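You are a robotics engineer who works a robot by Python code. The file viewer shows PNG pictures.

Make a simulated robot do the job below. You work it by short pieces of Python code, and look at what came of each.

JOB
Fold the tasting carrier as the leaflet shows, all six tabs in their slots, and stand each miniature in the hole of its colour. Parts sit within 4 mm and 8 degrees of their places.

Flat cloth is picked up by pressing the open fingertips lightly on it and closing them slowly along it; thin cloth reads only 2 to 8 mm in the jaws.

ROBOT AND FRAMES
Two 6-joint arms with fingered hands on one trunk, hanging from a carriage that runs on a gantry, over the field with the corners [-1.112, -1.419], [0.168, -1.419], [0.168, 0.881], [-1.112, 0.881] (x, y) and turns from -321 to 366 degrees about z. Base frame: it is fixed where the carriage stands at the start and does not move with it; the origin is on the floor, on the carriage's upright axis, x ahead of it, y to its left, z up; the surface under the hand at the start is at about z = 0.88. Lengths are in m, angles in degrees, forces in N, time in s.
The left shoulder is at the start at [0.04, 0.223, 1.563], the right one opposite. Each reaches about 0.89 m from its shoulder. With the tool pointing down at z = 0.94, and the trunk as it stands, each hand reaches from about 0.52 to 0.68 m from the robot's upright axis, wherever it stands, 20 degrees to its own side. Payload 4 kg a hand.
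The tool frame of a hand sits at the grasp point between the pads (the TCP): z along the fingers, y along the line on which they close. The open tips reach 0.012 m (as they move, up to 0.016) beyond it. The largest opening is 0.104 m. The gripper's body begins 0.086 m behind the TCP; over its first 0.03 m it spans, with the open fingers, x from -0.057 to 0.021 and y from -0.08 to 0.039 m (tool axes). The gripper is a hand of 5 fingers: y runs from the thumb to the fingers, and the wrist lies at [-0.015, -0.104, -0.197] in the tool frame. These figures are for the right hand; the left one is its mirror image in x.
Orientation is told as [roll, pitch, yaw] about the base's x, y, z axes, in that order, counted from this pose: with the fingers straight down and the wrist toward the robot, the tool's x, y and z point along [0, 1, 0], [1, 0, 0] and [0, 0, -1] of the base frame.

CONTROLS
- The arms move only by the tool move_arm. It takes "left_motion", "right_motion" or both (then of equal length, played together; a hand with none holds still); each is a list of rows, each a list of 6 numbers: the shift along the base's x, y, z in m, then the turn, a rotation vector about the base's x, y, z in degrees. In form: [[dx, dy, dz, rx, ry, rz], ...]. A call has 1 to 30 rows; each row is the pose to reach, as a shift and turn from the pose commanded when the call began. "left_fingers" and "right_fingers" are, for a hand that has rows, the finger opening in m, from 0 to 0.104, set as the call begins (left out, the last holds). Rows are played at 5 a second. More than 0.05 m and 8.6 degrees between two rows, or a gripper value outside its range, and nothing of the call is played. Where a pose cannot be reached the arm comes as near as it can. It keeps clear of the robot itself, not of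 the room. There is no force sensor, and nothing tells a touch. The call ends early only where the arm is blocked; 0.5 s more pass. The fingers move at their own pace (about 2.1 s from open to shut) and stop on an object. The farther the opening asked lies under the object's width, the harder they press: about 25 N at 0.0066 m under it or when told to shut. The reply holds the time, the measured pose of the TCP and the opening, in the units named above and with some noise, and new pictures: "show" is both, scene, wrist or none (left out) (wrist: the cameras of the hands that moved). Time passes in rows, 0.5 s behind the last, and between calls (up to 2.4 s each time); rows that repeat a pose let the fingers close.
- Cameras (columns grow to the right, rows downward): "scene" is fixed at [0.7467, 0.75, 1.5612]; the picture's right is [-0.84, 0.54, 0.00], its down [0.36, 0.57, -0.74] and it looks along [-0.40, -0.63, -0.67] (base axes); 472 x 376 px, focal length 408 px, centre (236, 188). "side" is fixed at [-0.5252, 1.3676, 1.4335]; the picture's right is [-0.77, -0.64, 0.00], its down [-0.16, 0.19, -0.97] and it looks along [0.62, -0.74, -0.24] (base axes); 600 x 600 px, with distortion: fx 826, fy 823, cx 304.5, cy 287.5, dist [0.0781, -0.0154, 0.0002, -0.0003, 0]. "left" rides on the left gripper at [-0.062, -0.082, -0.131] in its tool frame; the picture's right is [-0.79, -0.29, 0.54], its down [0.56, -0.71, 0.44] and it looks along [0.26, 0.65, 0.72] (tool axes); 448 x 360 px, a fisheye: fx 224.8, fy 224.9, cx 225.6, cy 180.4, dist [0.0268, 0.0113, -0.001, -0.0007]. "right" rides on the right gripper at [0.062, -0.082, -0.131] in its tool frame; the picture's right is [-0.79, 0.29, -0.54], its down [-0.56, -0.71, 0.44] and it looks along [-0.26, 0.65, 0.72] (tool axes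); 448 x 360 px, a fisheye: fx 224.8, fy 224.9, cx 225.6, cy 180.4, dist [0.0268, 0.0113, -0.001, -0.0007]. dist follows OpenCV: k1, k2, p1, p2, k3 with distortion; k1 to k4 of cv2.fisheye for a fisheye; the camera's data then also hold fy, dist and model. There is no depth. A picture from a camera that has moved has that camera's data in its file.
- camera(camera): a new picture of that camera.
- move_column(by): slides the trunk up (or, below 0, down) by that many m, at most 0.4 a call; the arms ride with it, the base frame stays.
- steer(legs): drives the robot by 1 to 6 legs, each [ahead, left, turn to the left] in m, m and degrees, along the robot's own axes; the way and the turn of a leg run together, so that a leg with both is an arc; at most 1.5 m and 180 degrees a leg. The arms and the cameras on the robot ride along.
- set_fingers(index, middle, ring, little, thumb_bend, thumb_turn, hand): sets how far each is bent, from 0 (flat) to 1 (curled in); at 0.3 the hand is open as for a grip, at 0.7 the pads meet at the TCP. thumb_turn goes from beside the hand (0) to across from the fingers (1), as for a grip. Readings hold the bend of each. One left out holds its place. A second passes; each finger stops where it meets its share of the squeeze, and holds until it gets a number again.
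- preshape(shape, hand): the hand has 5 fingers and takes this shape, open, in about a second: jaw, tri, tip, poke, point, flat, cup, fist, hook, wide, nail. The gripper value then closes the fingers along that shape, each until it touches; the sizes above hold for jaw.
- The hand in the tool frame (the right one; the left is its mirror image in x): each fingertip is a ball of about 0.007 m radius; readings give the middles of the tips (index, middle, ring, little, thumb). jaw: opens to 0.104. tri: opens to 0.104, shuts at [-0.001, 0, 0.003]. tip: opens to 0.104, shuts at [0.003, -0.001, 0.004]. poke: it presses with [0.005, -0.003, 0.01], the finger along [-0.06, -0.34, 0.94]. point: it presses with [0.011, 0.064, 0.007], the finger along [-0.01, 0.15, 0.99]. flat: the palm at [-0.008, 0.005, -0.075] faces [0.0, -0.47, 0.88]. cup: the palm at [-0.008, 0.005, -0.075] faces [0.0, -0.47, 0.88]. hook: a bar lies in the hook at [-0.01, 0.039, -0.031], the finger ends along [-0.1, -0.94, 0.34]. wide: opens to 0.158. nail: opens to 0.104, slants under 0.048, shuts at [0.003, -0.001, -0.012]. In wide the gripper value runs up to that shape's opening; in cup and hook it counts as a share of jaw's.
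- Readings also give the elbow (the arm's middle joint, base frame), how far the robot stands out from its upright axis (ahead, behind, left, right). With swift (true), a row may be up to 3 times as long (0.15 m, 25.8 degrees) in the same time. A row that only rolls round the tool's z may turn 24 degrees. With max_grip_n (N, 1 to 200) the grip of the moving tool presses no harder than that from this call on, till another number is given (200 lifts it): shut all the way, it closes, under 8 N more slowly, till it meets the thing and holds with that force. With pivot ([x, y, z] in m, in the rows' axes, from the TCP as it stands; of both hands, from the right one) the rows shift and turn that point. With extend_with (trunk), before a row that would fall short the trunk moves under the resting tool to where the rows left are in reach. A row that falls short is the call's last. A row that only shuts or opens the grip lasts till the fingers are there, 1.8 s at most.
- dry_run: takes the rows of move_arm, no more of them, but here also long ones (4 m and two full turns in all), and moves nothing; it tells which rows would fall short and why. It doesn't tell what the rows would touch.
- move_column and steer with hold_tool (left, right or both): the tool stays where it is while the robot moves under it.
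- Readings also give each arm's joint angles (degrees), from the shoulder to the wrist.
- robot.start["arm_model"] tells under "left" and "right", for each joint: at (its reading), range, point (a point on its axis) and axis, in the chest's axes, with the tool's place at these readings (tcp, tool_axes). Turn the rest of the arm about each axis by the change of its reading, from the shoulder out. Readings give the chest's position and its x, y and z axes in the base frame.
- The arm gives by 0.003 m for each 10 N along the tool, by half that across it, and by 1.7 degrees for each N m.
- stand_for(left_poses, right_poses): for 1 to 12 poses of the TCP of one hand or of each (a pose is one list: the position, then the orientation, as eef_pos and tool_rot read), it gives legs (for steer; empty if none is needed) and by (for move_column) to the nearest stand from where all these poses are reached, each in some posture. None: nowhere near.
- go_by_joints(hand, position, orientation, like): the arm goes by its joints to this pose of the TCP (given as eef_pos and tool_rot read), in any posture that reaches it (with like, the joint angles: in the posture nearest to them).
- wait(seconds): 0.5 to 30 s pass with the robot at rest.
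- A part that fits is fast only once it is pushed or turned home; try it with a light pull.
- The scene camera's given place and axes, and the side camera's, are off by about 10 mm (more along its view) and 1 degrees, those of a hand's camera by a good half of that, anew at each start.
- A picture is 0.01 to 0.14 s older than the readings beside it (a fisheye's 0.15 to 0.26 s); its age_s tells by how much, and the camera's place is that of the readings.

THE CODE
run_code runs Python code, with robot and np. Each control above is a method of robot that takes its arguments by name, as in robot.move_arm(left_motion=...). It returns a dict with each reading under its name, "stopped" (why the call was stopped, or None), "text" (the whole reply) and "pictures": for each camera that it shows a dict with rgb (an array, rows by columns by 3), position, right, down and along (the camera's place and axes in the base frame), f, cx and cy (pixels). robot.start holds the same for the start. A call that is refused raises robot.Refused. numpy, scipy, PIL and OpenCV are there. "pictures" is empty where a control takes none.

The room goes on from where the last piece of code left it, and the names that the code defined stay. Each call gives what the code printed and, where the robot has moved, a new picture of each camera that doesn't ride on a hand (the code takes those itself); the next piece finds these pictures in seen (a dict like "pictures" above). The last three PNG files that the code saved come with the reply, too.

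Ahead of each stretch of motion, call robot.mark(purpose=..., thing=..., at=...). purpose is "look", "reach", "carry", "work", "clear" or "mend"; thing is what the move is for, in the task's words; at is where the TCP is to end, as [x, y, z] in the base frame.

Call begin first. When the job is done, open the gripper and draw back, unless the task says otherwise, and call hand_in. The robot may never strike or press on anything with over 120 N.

Request:
begin()

```text
The code runs in /workdir/runs/start0.
time: 0.0
left_eef_pos: [0.3752, 0.3291, 1.1759]
left_tool_rot: [0.0, 0.0, 0.0]
left_opening: 0.1037
left_shape: jaw
left_bend: [0.3, 0.3, 0.3, 0.3, 0.3, 0.98]
left_fingertips: [[-0.0105, 0.0582, 0.0035], [0.0102, 0.0598, 0.0045], [0.0313, 0.0583, 0.0001], [0.0554, 0.0551, -0.0184], [-0.0004, -0.0598, 0.0025]]
left_joint angles: [-17.7, 26.0, 0.0, 136.1, 15.0, -79.0, 18.8]
left_elbow: [-0.026, 0.3765, 1.2597]
right_eef_pos: [0.6096, -0.1223, 0.9813]
right_tool_rot: [0.0, -0.1, -0.1]
right_opening: 0.1039
right_shape: jaw
right_bend: [0.3, 0.3, 0.3, 0.3, 0.3, 0.98]
right_fingertips: [[0.011, 0.0579, 0.0027], [-0.0101, 0.0592, 0.0032], [-0.0312, 0.0592, 0.0003], [-0.0542, 0.055, -0.0183], [0.0006, -0.0588, 0.0012]]
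right_joint angles: [24.8, -14.9, 0.0, 49.6, -23.3, -39.4, 15.2]
right_elbow: [0.2075, -0.1342, 1.2748]
trunk travel left (down, up): [-0.736, 0.064]
robot x, y, heading: [0.0035, 0.0051, -0.1]
stands out: [0.687, 0.097, 0.445, 0.291]
chest position: [0.001, -0.0012, 1.5626]
chest axes: [[1.0, 0.0, 0.0], [0.0, 1.0, 0.0], [0.0, 0.0, 1.0]]
at 0 s; pictures: scene, side
```

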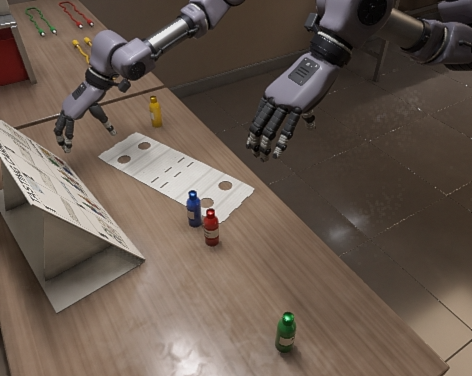

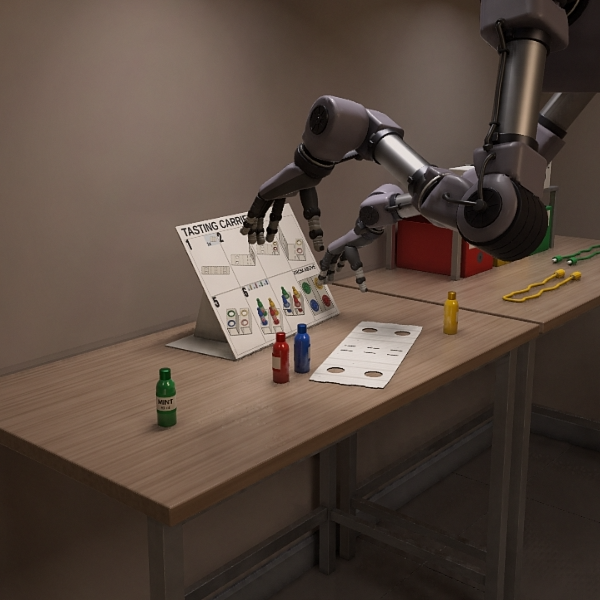

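```python
from PIL import Image
import cv2, os
print(robot.start.keys())
print(robot.start['arm_model'])
P={}
for c in ['scene','side','left','right']:
    r=robot.camera(camera=c)
    P[c]=r['pictures'][c]
    print(c,{k:v for k,v in P[c].items() if k!='rgb'})
def up(img,box,s,name):
    im=Image.fromarray(img).crop(box); im=im.resize((int(im.width*s),int(im.height*s)),Image.LANCZOS); im.save(name)
up(P['side']['rgb'],(160,190,460,420),4,'a.png')
up(P['left']['rgb'],(0,0,448,360),2.5,'b.png')
up(P['right']['rgb'],(0,0,448,360),2.5,'c.png')
```

```text
dict_keys(['stopped', 'text', 'time', 'left_eef_pos', 'left_tool_rot', 'left_opening', 'left_shape', 'left_bend', 'left_fingertips', 'left_joint angles', 'left_elbow', 'right_eef_pos', 'right_tool_rot', 'right_opening', 'right_shape', 'right_bend', 'right_fingertips', 'right_joint angles', 'right_elbow', 'trunk travel left (down, up)', 'robot x, y, heading', 'stands out', 'chest position', 'chest axes', 'pictures', 'arm_model'])
{'left': {'at': [-17.67, 26.04, 0.0, 136.13, 14.98, -79.0, 18.81], 'range': [[-66.0, 170.0], [-23.0, 147.0], [0.0, 0.0], [2.0, 144.0], [-164.0, 164.0], [-115.0, 115.0], [-172.0, 172.0]], 'point': [[0.04, 0.1524, 0.0], [0.04, 0.223, 0.0], [0.0118, 0.2683, -0.0884], [-0.025, 0.374, -0.3038], [0.0748, 0.352, -0.2882], [0.2709, 0.3447, -0.1906], [0.304, 0.3447, -0.2345]], 'axis': [[0.0, -1.0, 0.0], [0.9528, 0.0, -0.3035], [0.0, 0.0, 0.0], [-0.1332, -0.8985, -0.4182], [-0.8569, 0.3164, -0.4069], [-0.2574, -0.9466, -0.194], [-0.6018, 0.0, 0.7986]], 'slides': [False, False, False, False, False, False, False], 'tcp': [0.3753, 0.3297, -0.3878], 'tool_axes': [[0.0, 1.0, 0.0], [1.0, 0.0, 0.0], [0.0, 0.0, -1.0]]}, 'right': {'at': [24.77, -14.89, 0.0, 49.65, -23.32, -39.37, 15.2], 'range': [[-66.0, 170.0], [-23.0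, 147.0], [0.0, 0.0], [2.0, 144.0], [-164.0, 164.0], [-115.0, 115.0], [-172.0, 172.0]], 'point': [[0.04, -0.1523, 0.0], [0.04, -0.223, 0.0], [0.0818, -0.1965, -0.0906], [0.2068, -0.1346, -0.2893], [0.2927, -0.1122, -0.3423], [0.5062, -0.1376, -0.3848], [0.5393, -0.1376, -0.4287]], 'axis': [[0.0, -1.0, 0.0], [-0.908, 0.0, -0.4189], [0.0, 0.0, 0.0], [0.1077, -0.9664, -0.2334], [0.9541, 0.1664, -0.249], [0.2095, -0.965, 0.1578], [0.6019, 0.0001, -0.7986]], 'slides': [False, False, False, False, False, False, False], 'tcp': [0.6106, -0.1226, -0.582], 'tool_axes': [[-0.0001, 1.0, 0.0], [1.0, 0.0001, 0.0001], [0.0001, 0.0, -1.0]]}}
scene {'position': array([0.7467, 0.75  , 1.5612]), 'right': array([-0.8446,  0.5354,  0.    ]), 'down': array([ 0.3583,  0.5651, -0.7432]), 'along': array([-0.3979, -0.6277, -0.6691]), 'f': 407.5, 'cx': 236.0, 'cy': 188.0, 'age_s': 0.091}
side {'position': array([-0.5252,  1.3676,  1.4335]), 'right': array([-0.7665, -0.6423,  0.    ]), 'down': array([-0.1569,  0.1872, -0.9697]), 'along': array([ 0.6228, -0.7433, -0.2442]), 'f': 826.0, 'cx': 304.5, 'cy': 287.5, 'fy': 823.0, 'dist': array([ 0.0781, -0.0154,  0.0002, -0.0003,  0.    ]), 'model': 'radial', 'age_s': 0.115}
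left {'position': array([0.2934, 0.2676, 1.3068]), 'right': array([-0.2885, -0.7884, -0.5434]), 'down': array([-0.7055,  0.5586, -0.4361]), 'along': array([ 0.6473,  0.2576, -0.7174]), 'f': 224.8, 'cx': 225.6, 'cy': 180.4, 'fy': 224.9, 'dist': array([ 0.0268,  0.0113, -0.001 , -0.0007]), 'model': 'fisheye', 'age_s': 0.195}
right {'position': array([ 0.5287, -0.0609,  1.1127]), 'right': array([ 0.2886, -0.7878,  0.5441]), 'down': array([-0.7066, -0.5587, -0.4342]), 'along': array([ 0.646 , -0.2592, -0.718 ]), 'f': 224.8, 'cx': 225.6, 'cy': 180.4, 'fy': 224.9, 'dist': array([ 0.0268,  0.0113, -0.001 , -0.0007]), 'model': 'fisheye', 'age_s': 0.219}
at 0 s; pictures: a.png, b.png, c.png
```

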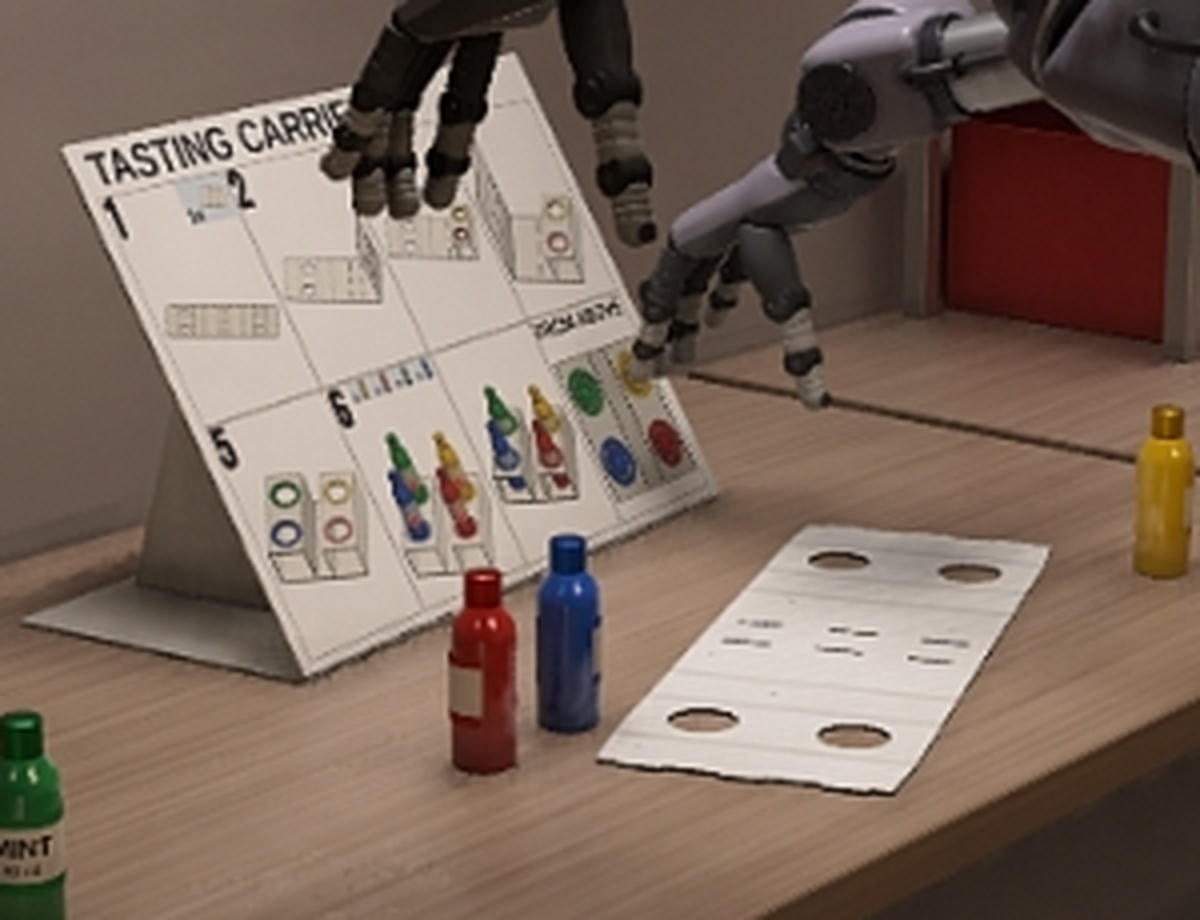

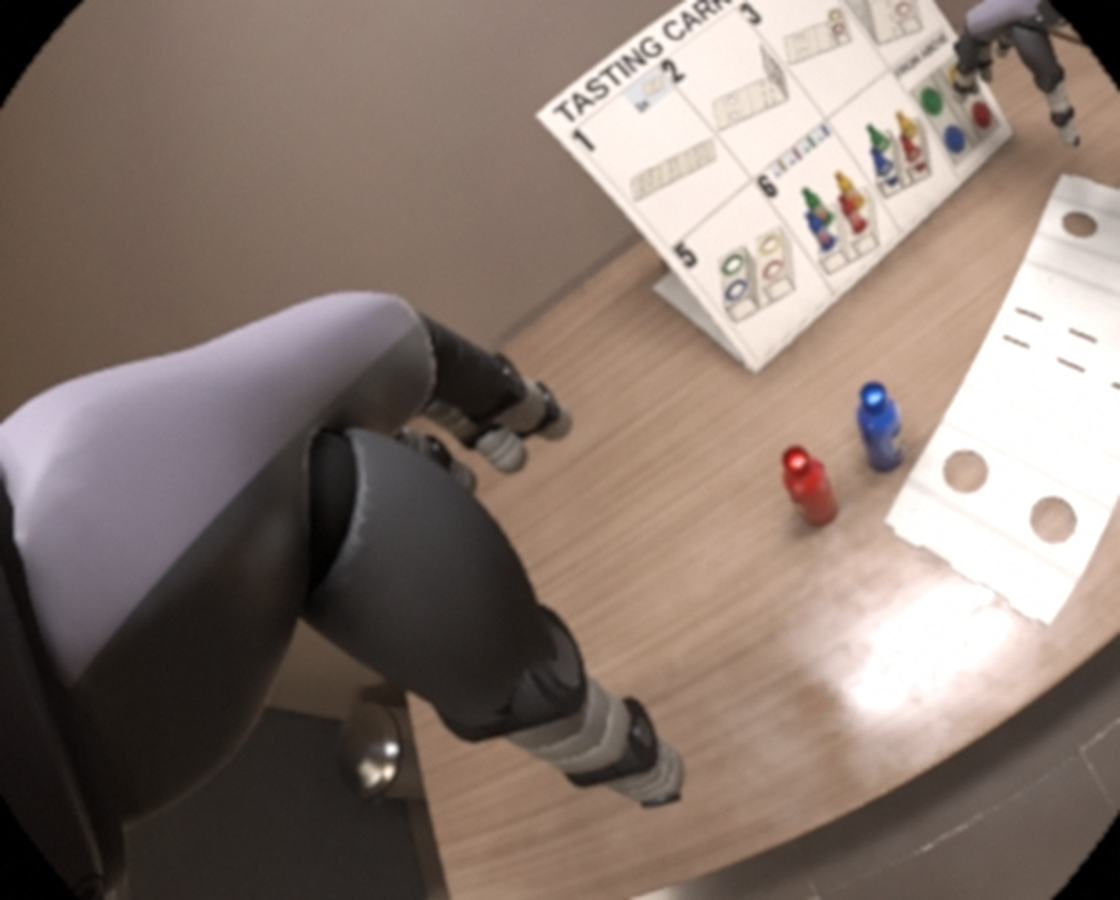

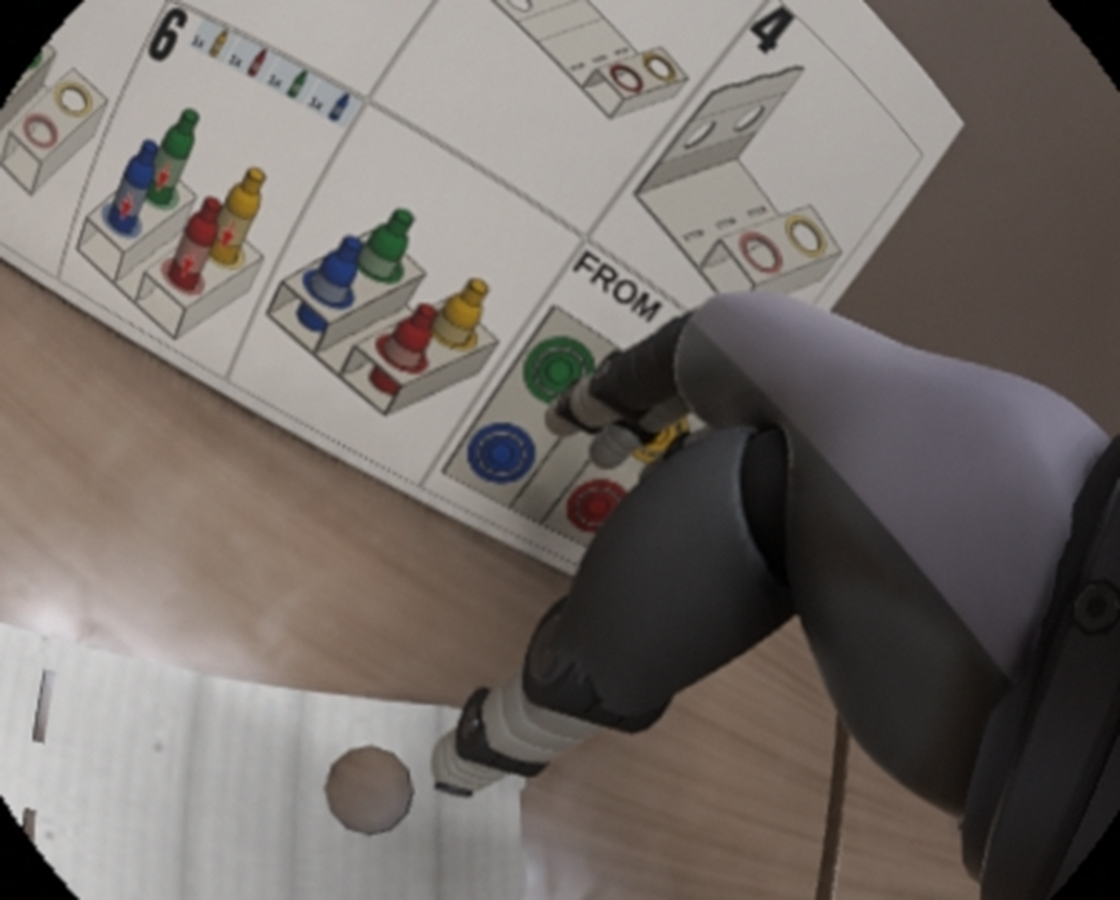

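```python
from scipy.spatial.transform import Rotation as Ro
from PIL import ImageDraw
def grab(c,n=1):
    ims=[]
    for i in range(n):
        p=robot.camera(camera=c)['pictures'][c]; ims.append(p['rgb'].astype(float))
    p=dict(p); p['rgb']=np.clip(np.mean(ims,0),0,255).astype(np.uint8); return p
def proj(p,X):
    X=np.asarray(X,float); d=X-np.asarray(p['position'])
    x=d@np.asarray(p['right']); y=d@np.asarray(p['down']); z=d@np.asarray(p['along'])
    fx=p['f']; fy=p.get('fy',fx); m=p.get('model')
    if m=='fisheye':
        r=np.hypot(x,y); th=np.arctan2(r,z); k=p['dist']
        td=th*(1+k[0]*th**2+k[1]*th**4+k[2]*th**6+k[3]*th**8)
        s=td/np.maximum(r,1e-12); a=x*s;b=y*s
    else:
        a=x/z;b=y/z
        if m=='radial':
            k1,k2,p1,p2,k3=p['dist']; r2=a*a+b*b; s=1+k1*r2+k2*r2**2+k3*r2**3
            a,b=a*s+2*p1*a*b+p2*(r2+2*a*a), b*s+p1*(r2+2*b*b)+2*p2*a*b
    return np.stack([p['cx']+fx*a,p['cy']+fy*b],-1)
def ray(p,u,v):
    fx=p['f']; fy=p.get('fy',fx); m=p.get('model')
    a=(u-p['cx'])/fx; b=(v-p['cy'])/fy
    if m=='fisheye':
        td=np.hypot(a,b); th=td; k=p['dist']
        for i in range(20): th=td/(1+k[0]*th**2+k[1]*th**4+k[2]*th**6+k[3]*th**8)
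        d=np.array([a/max(td,1e-9)*np.sin(th),b/max(td,1e-9)*np.sin(th),np.cos(th)])
    else:
        if m=='radial':
            k1,k2,p1,p2,k3=p['dist']; x,y=a,b
            for i in range(20):
                r2=x*x+y*y; s=1+k1*r2+k2*r2**2
                x=(a-2*p1*x*y-p2*(r2+2*x*x))/s; y=(b-p1*(r2+2*y*y)-2*p2*x*y)/s
            a,b=x,y
        d=np.array([a,b,1.])
    D=d[0]*np.asarray(p['right'])+d[1]*np.asarray(p['down'])+d[2]*np.asarray(p['along'])
    return D/np.linalg.norm(D)
def onz(p,u,v,z):
    d=ray(p,u,v); o=np.asarray(p['position']); return o+d*(z-o[2])/d[2]
def tri(obs):
    A=np.zeros((3,3));b=np.zeros(3)
    for p,u,v in obs:
        d=ray(p,u,v); M=np.eye(3)-np.outer(d,d); A+=M; b+=M@np.asarray(p['position'])
    X=np.linalg.solve(A,b)
    return X,[np.round(proj(p,X)-[u,v],1).tolist() for p,u,v in obs]
def plane_img(p,O,U,V,W,H):
    j,i=np.meshgrid(np.arange(W),np.arange(H))
    X=np.asarray(O)+j[...,None]*np.asarray(U)+i[...,None]*np.asarray(V)
    uv=proj(p,X).astype(np.float32)
    return cv2.remap(p['rgb'],uv[...,0],uv[...,1],cv2.INTER_CUBIC)
def top(p,x0,x1,y0,y1,z,res=0.0005,grid=0.05):
    # up = +x, right = -y
    W=int((y1-y0)/res);H=int((x1-x0)/res)
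    im=Image.fromarray(plane_img(p,[x1,y1,z],[0,-res,0],[-res,0,0],W,H))
    if grid:
        d=ImageDraw.Draw(im)
        for x in np.arange(np.ceil(x0/grid)*grid,x1,grid):
            r=(x1-x)/res; d.line([(0,r),(12,r)],fill=(0,255,255)); d.text((14,r-5),'%.2f'%x,fill=(0,255,255))
            for y in np.arange(np.ceil(y0/grid)*grid,y1,grid):
                c=(y1-y)/res; d.line([(c-3,r),(c+3,r)],fill=(255,0,255)); d.line([(c,r-3),(c,r+3)],fill=(255,0,255))
        for y in np.arange(np.ceil(y0/grid)*grid,y1,grid):
            c=(y1-y)/res; d.text((c-10,0),'%.2f'%y,fill=(0,255,255))
    return im
for c in P: P[c]=grab(c,6)
P0=dict(P)
for c,n in [('scene','a'),('side','b'),('left','c')]:
    top(P[c],0.3,0.75,-0.3,0.35,0.88).save(n+'.png')
```

```text
at 0 s; pictures: a.png, b.png, c.png
```

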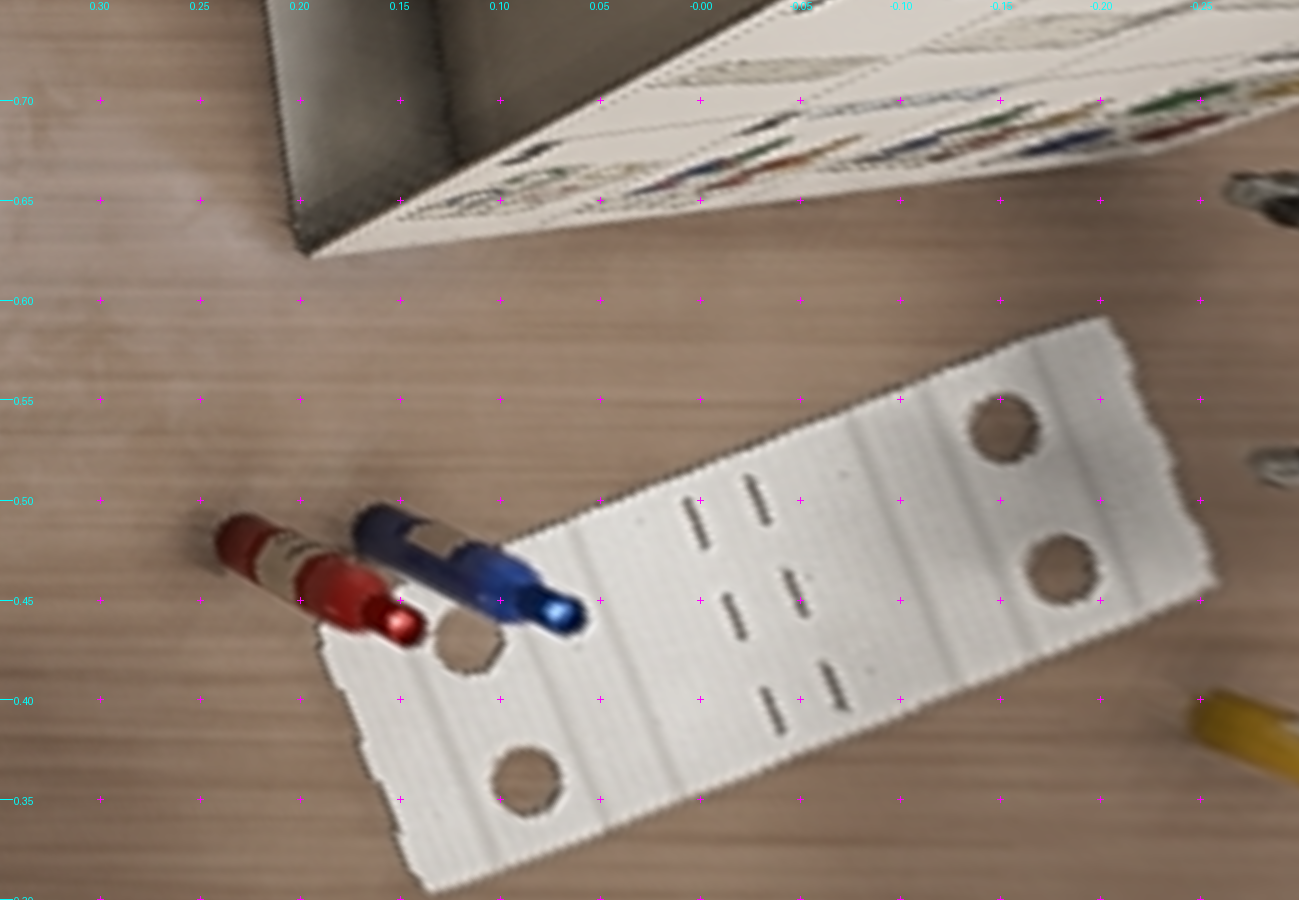

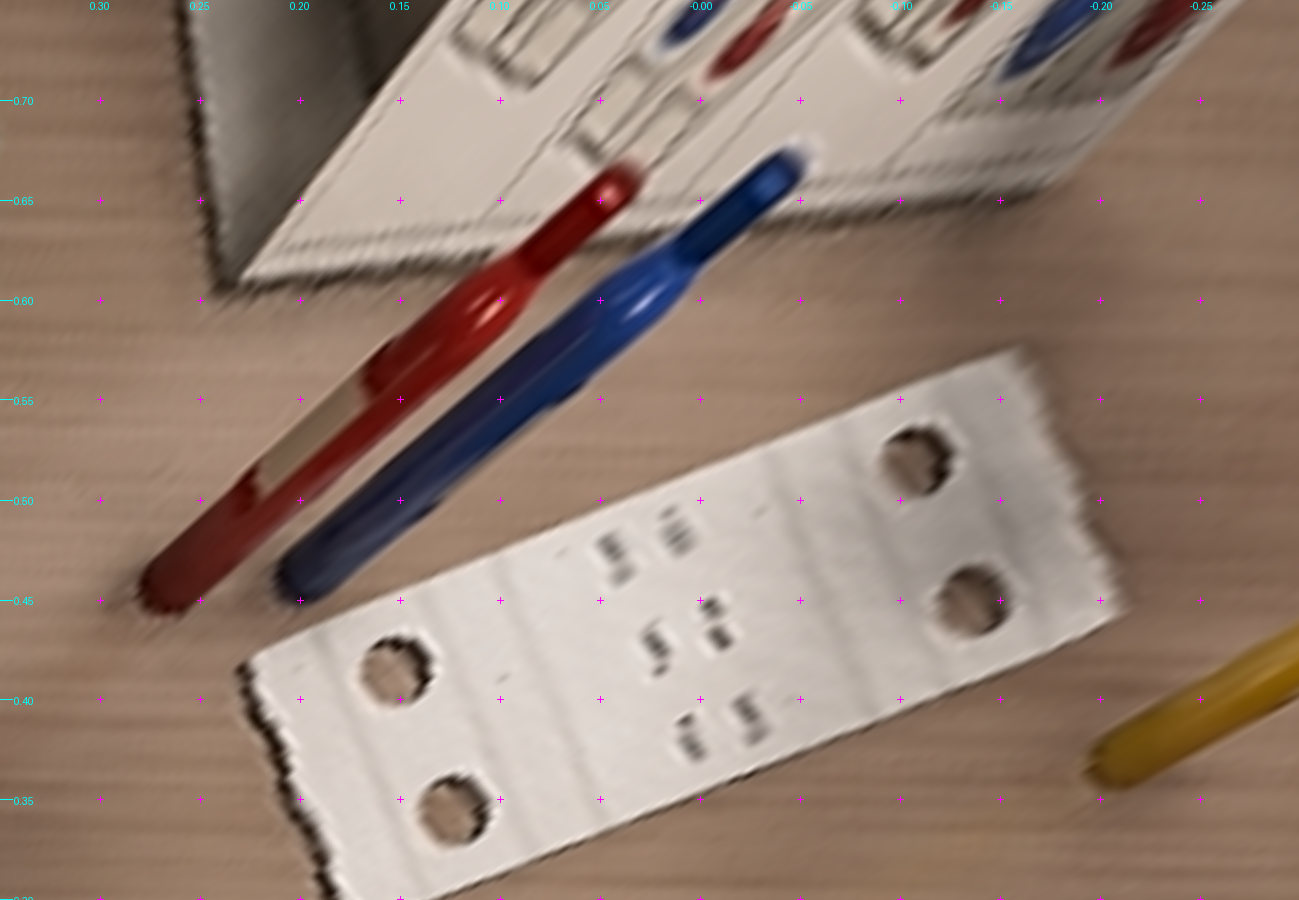

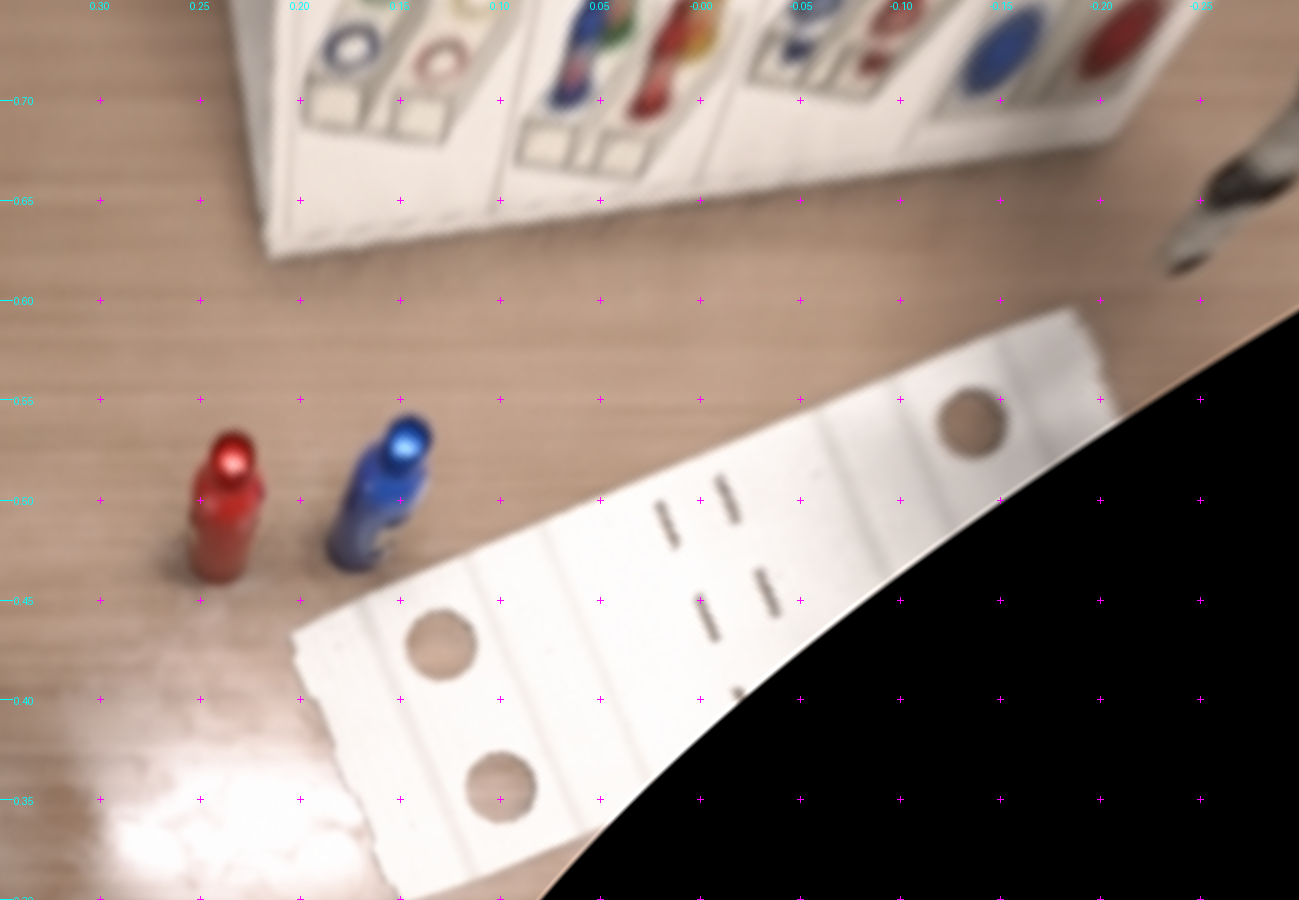

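```python
top(P['right'],0.4,0.7,-0.3,0.1,0.88,res=0.0003).save('a.png')
# leaflet plane
X1,e=tri([(P['side'],160+63/4,190+147/4),(P['left'],537/2.5,116/2.5)]);print(X1,e)
X2,e=tri([(P['side'],160+303/4,190+678/4),(P['left'],756/2.5,373/2.5),(P['scene'],146,261)]);print(X2,e)
X3,e=tri([(P['side'],160+720/4,190+497/4),(P['left'],1014/2.5,136/2.5)]);print(X3,e)
O=np.array([0.62,0.215,0.88]); U=np.array([0.058,-0.42,0]); U/=np.linalg.norm(U)
n=np.cross([0,0,1],U)
V=X1-X2; V-=U*(V@U); print(V,np.linalg.norm(V)); V/=np.linalg.norm(V)
res=0.0003
for c,nm in [('right','b'),('left','c')]:
    Image.fromarray(plane_img(P[c],O+V*0.32-U*0.02,U*res,-V*res,1550,1100)).save(nm+'.png')
```

```text
[0.77296609 0.23614288 1.1376094 ] [[-0.3, -0.8], [0.6, 0.6]]
[0.62324625 0.21161038 0.87619293] [[2.1, -2.7], [0.7, -1.1], [1.3, 4.4]]
[ 0.69107235 -0.22269491  0.86016861] [[-0.1, -0.1], [0.1, 0.0]]
[0.1502425  0.02074777 0.26141647] 0.30222814362658684
at 0 s; pictures: a.png, b.png, c.png
```

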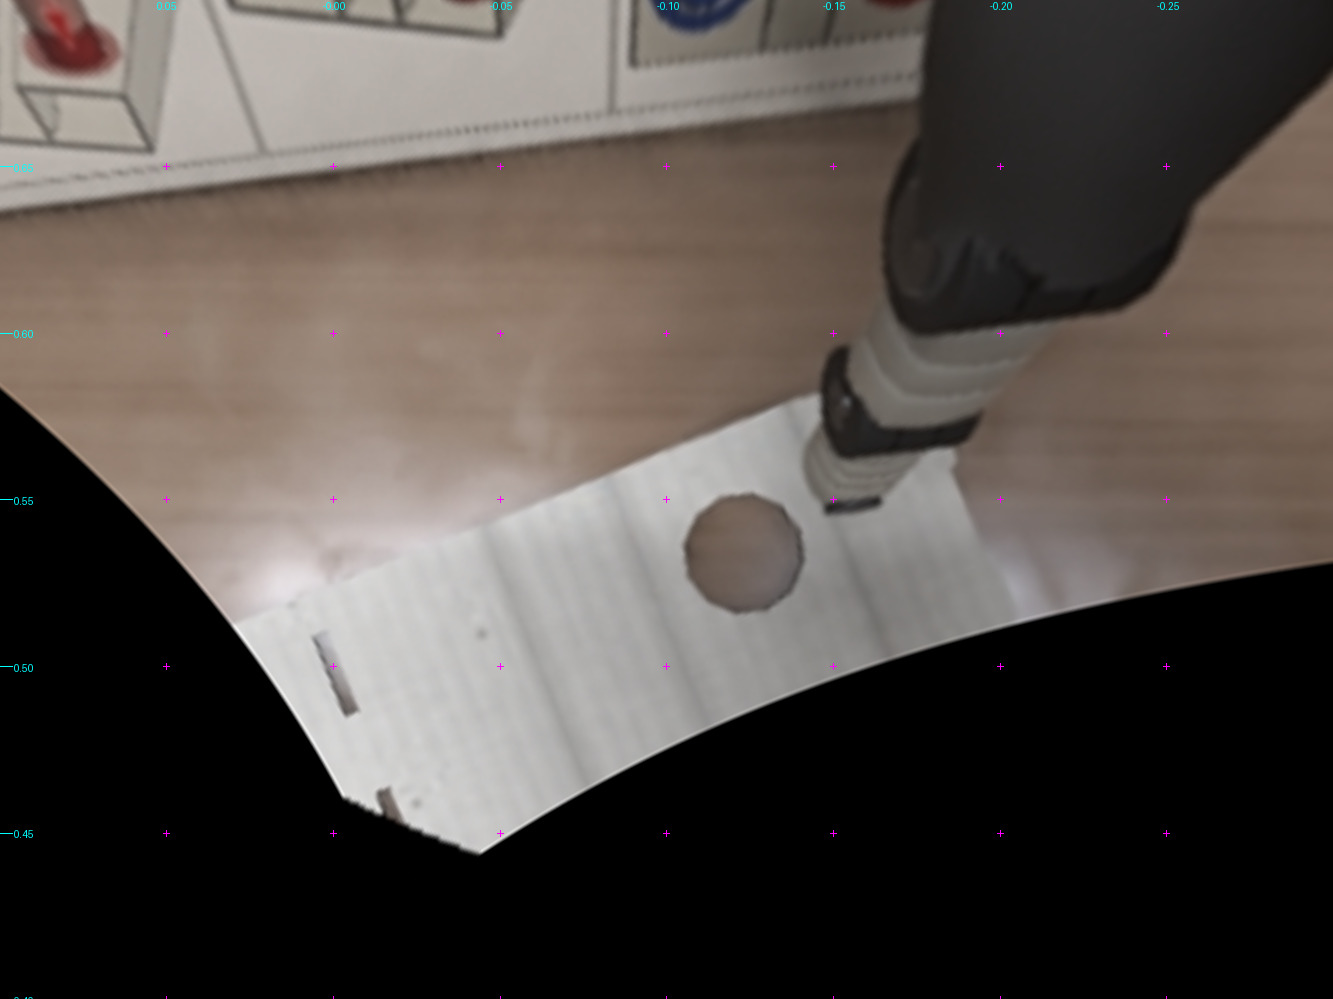

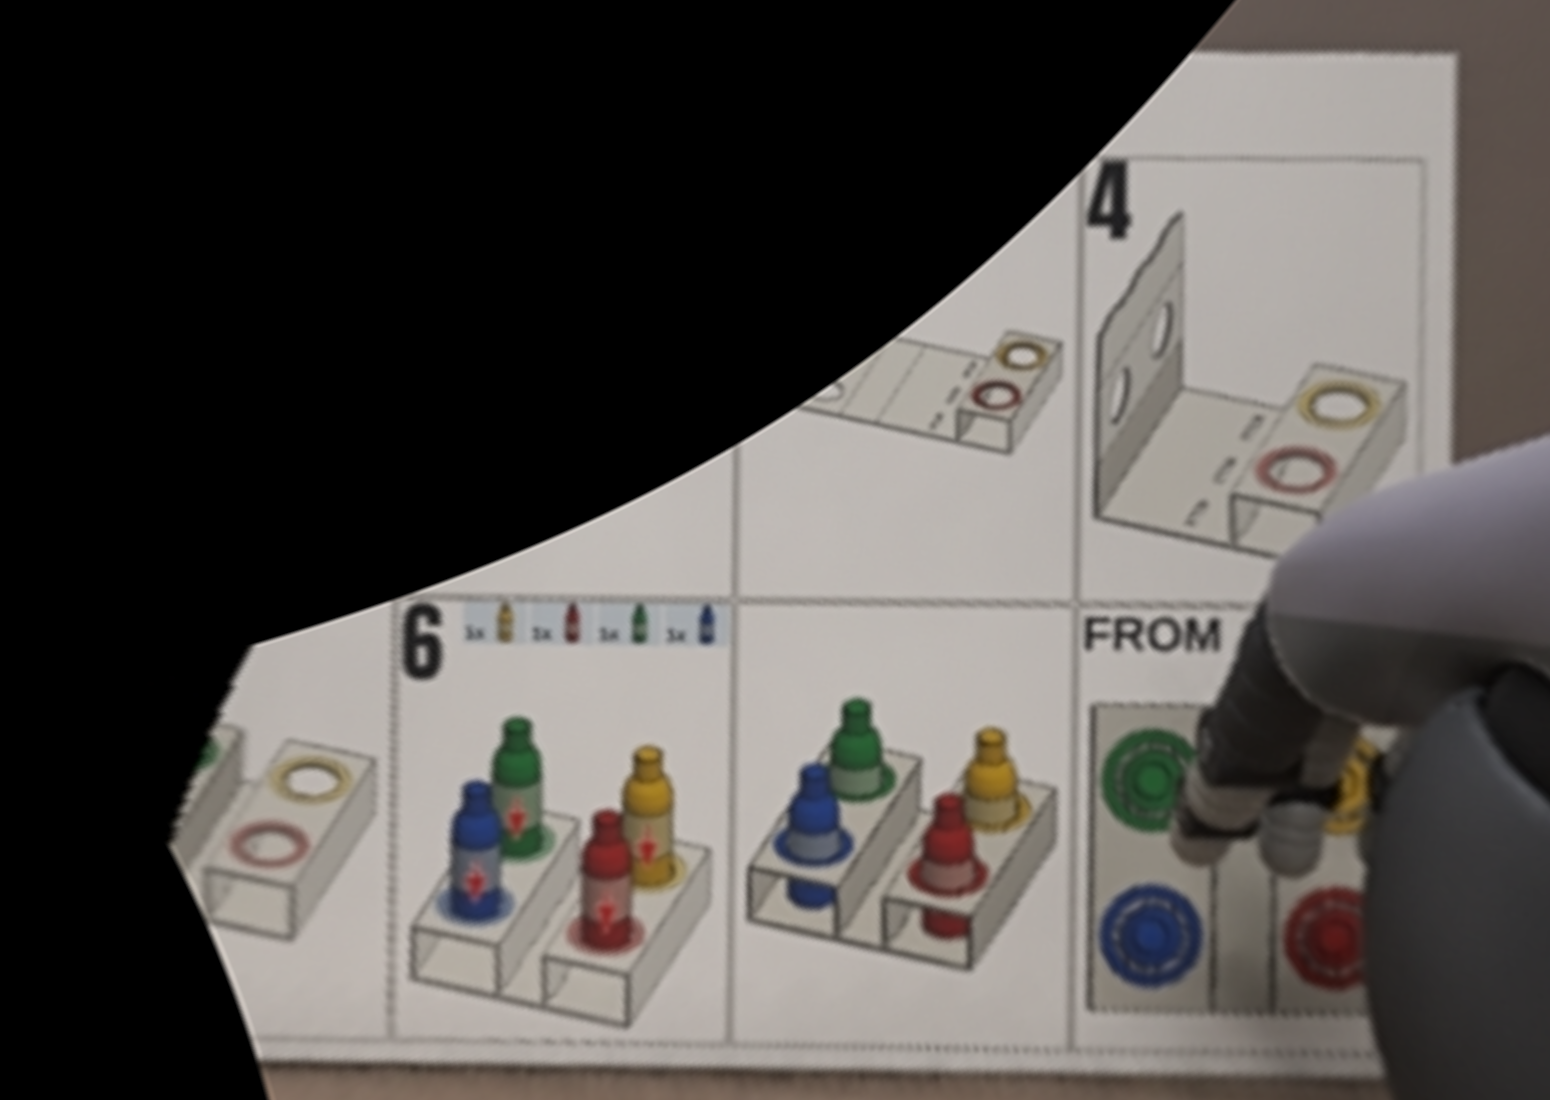

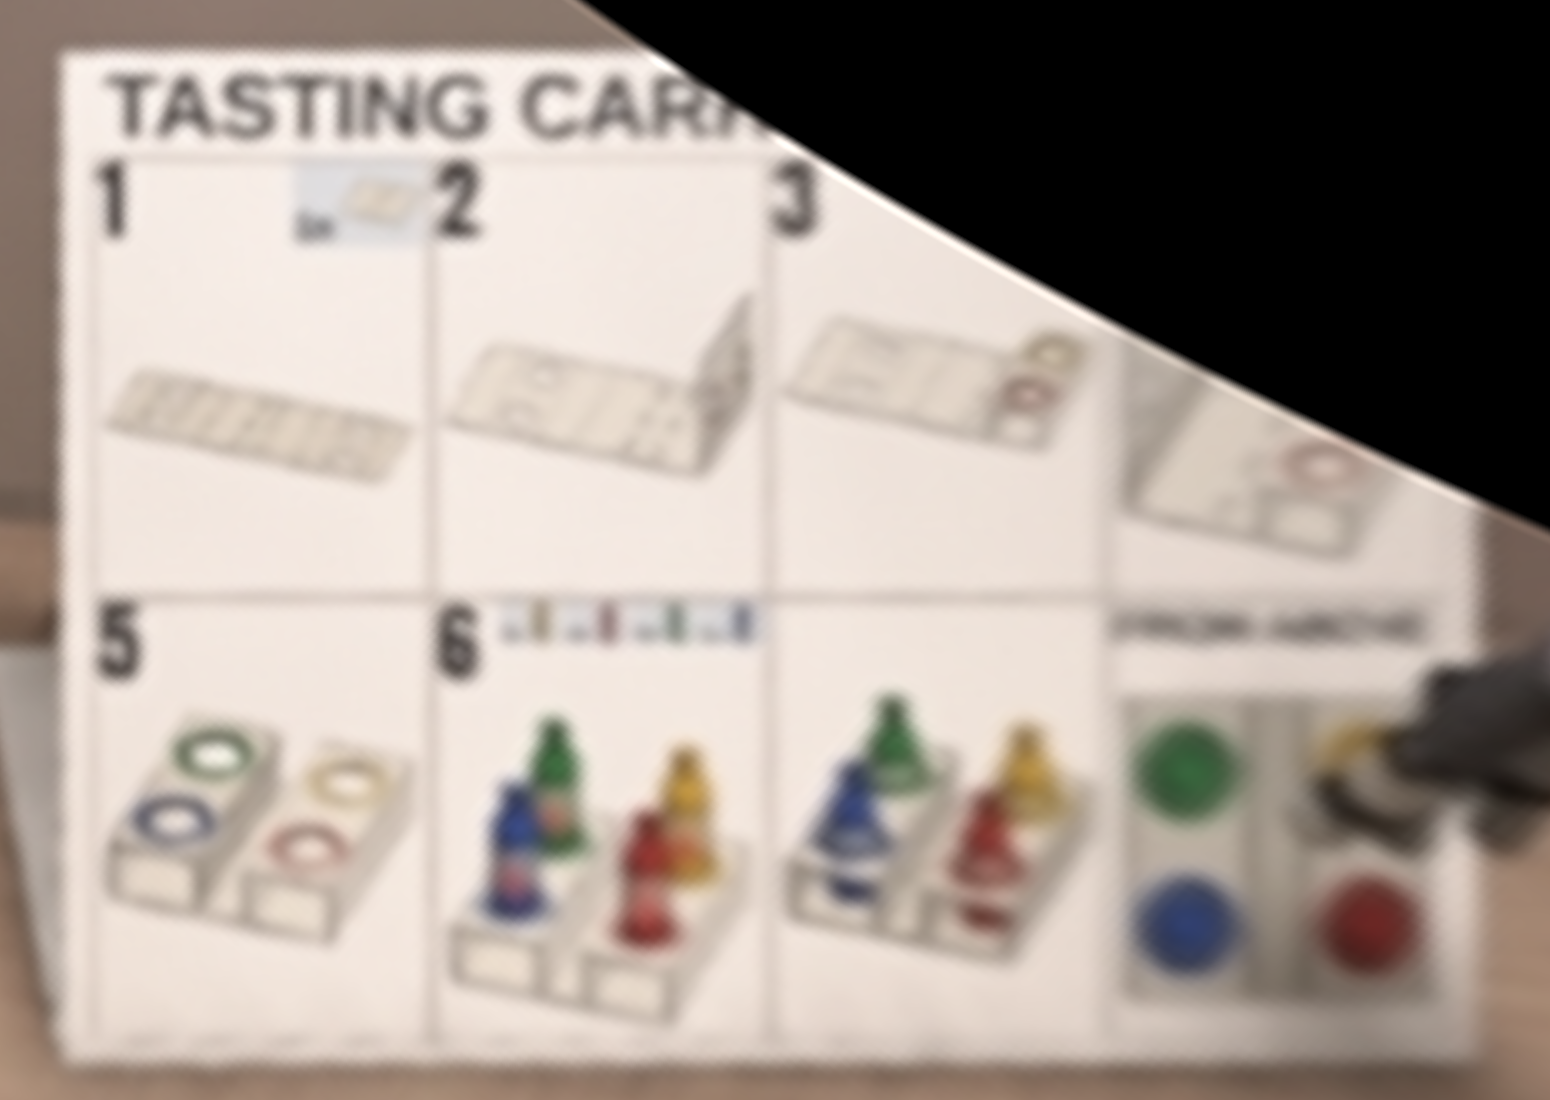

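```python
P['side']=grab('side',16); P['scene']=grab('scene',16)
up(P['side']['rgb'],(295,310,435,400),10,'a.png')
up(P['scene']['rgb'],(85,115,270,255),8,'b.png')
up(P['left']['rgb'],(330,50,448,270),6,'c.png')
```

```text
at 0 s; pictures: a.png, b.png, c.png
```

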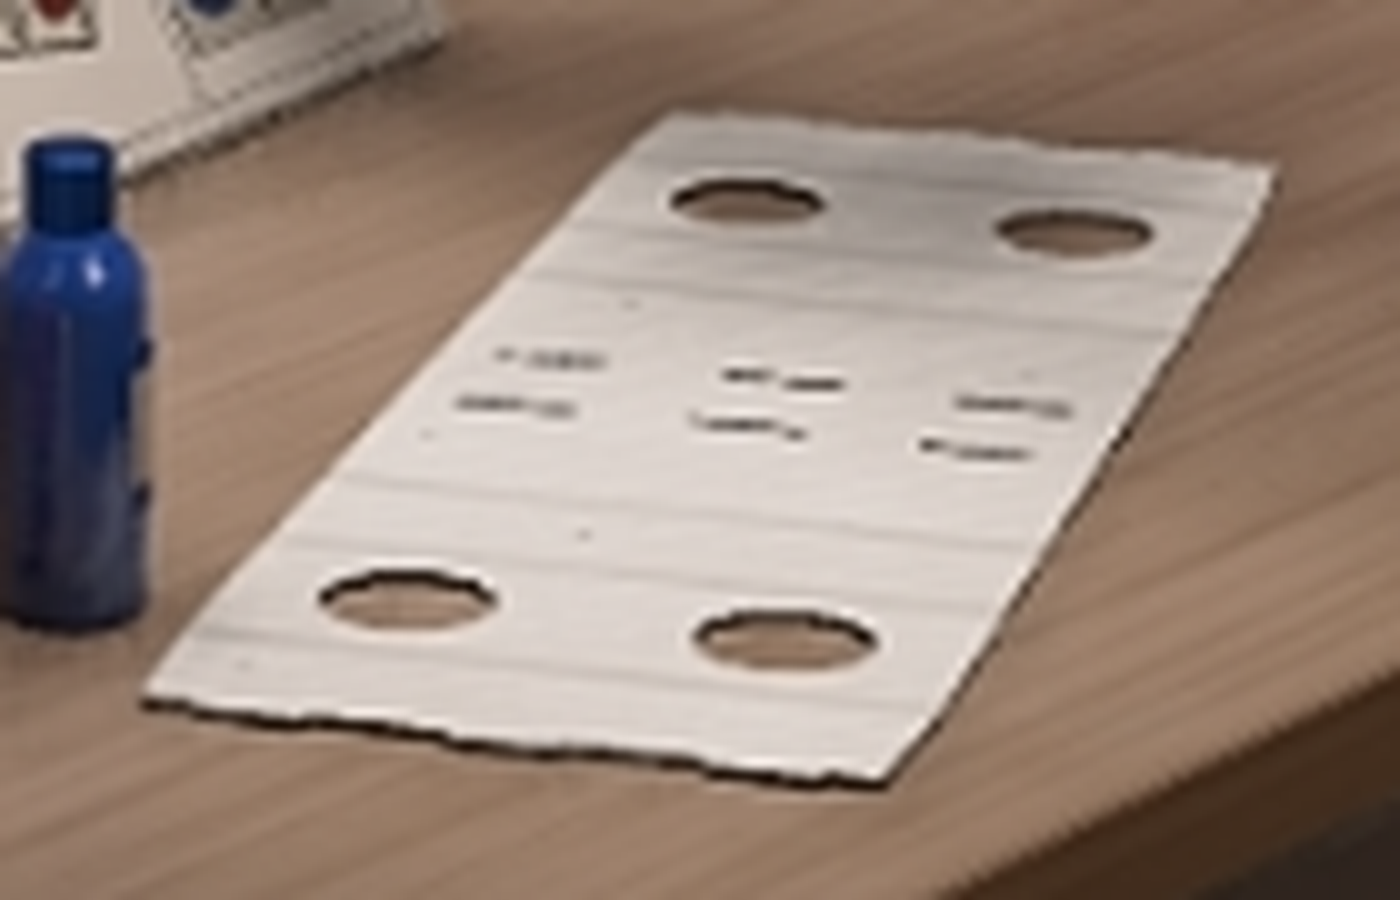

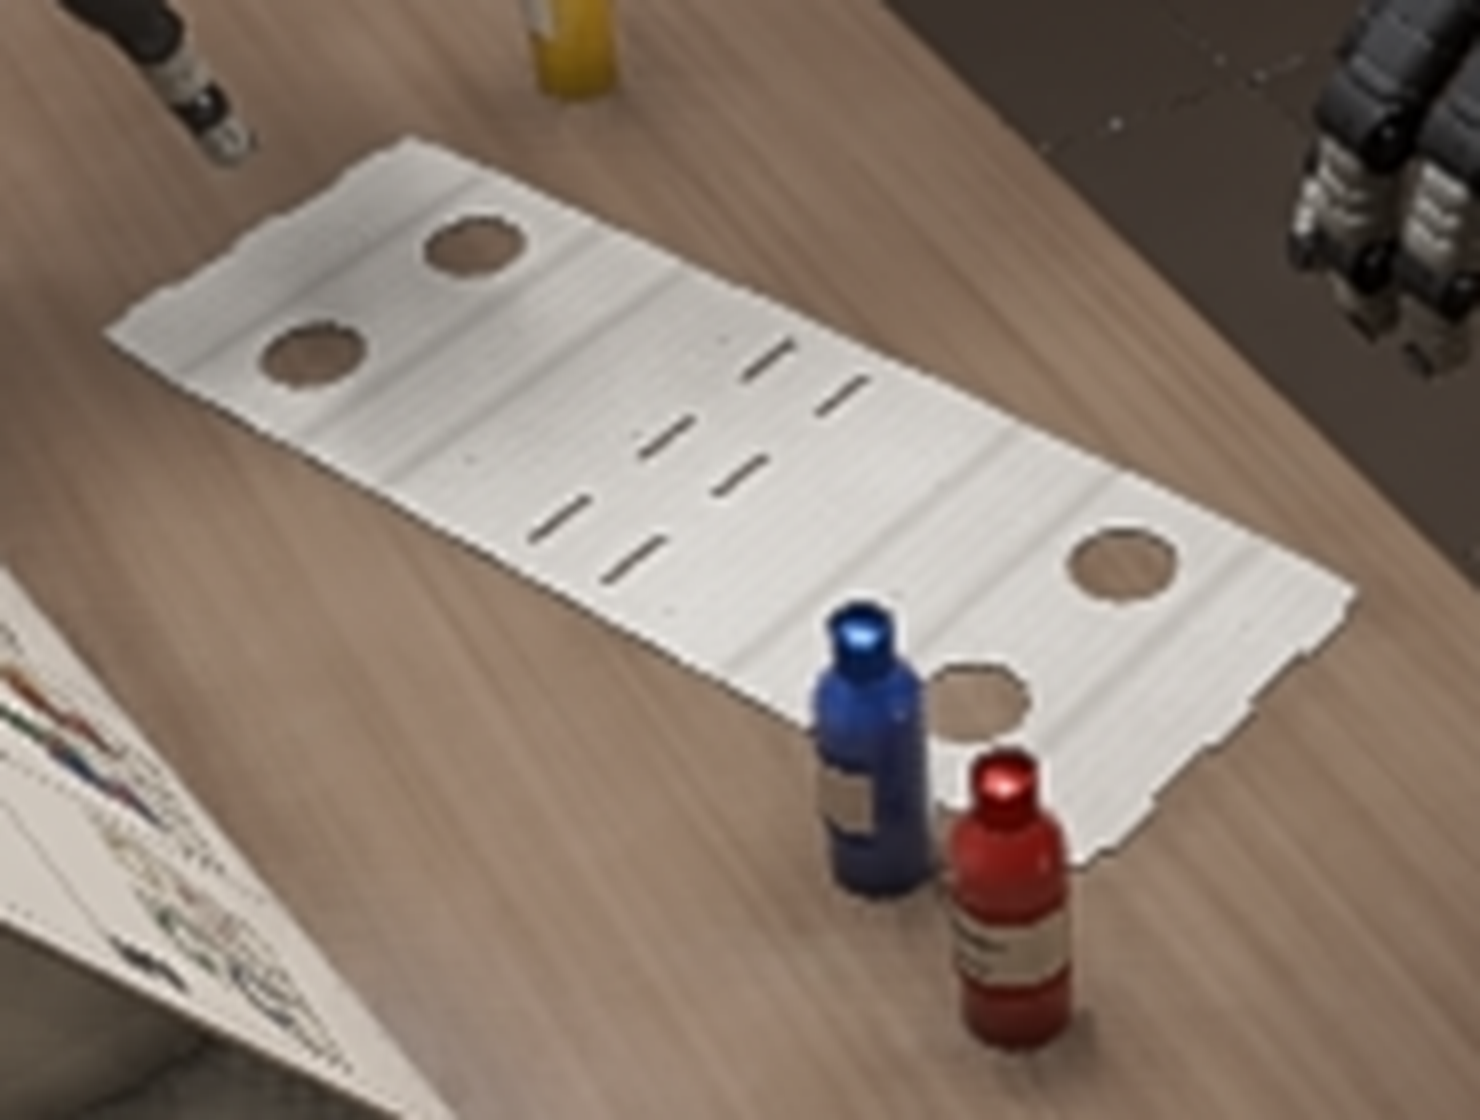

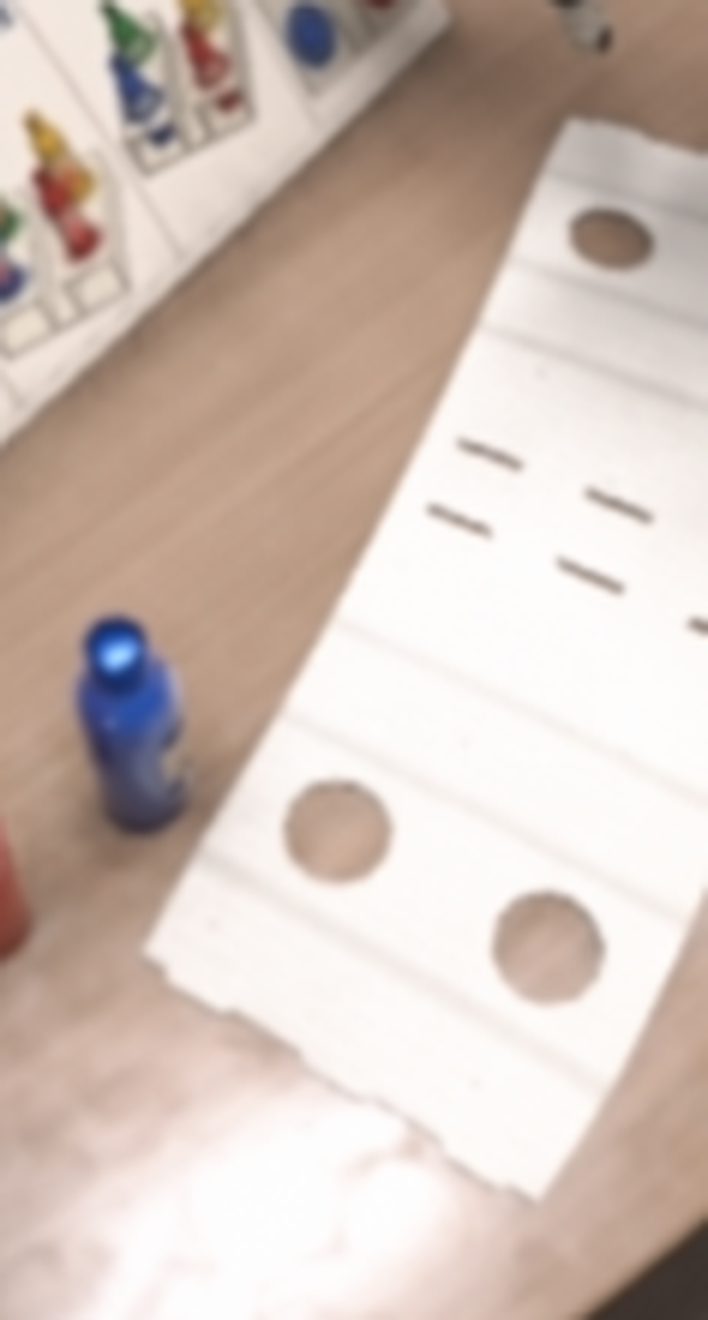

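```python
R0=np.array([[0,1,0],[1,0,0],[0,0,-1.]]).T
def rotm(rpy): return Ro.from_euler('xyz',rpy,degrees=True).as_matrix()@R0
def rpy_of(R): return Ro.from_matrix(R@R0.T).as_euler('xyz',degrees=True)
def tips(r,h):
    return np.array(r[h+'_eef_pos'])+np.array(r[h+'_fingertips'])@rotm(r[h+'_tool_rot']).T
rs=[robot.camera(camera='scene') for i in range(10)]
print(rs[0].keys())
S0=robot.start
def ov(p,box,s,pts=[],rad=None,lines=[]):
    im=Image.fromarray(p['rgb']).crop(box); im=im.resize((int(im.width*s),int(im.height*s)),Image.BICUBIC); d=ImageDraw.Draw(im)
    f=lambda X:(proj(p,X)+0.5-np.array(box[:2]))*s
    for X in pts:
        q=f(X); rr=3 if rad is None else rad*p['f']/np.linalg.norm(np.asarray(X)-p['position'])*s
        d.ellipse([q[0]-rr,q[1]-rr,q[0]+rr,q[1]+rr],outline=(0,255,0))
    for L in lines:
        L=np.asarray(L); LL=np.concatenate([np.linspace(L[i],L[i+1],8) for i in range(len(L)-1)])
        d.line([tuple(q) for q in f(LL)],fill=(255,0,255))
    return im
def cat(ims):
    W=sum(i.width for i in ims);H=max(i.height for i in ims); o=Image.new('RGB',(W,H));x=0
    for i in ims:o.paste(i,(x,0));x+=i.width
    return o
T=np.vstack([tips(S0,'left'),tips(S0,'right')])
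cat([ov(P['scene'],(40,80,130,170),8,T,0.007),ov(P['scene'],(235,85,325,175),8,T,0.007)]).save('a.png')
ov(P['side'],(230,180,380,310),9,T,0.007).save('b.png')
cat([ov(P['left'],(150,110,300,340),4,T,0.007),ov(P['right'],(150,110,300,340),4,T,0.007),ov(P['left'],(370,0,448,80),5,T,0.007)]).save('c.png')
```

```text
dict_keys(['stopped', 'text', 'taken', 'pictures'])
at 0 s; pictures: a.png, b.png, c.png
```

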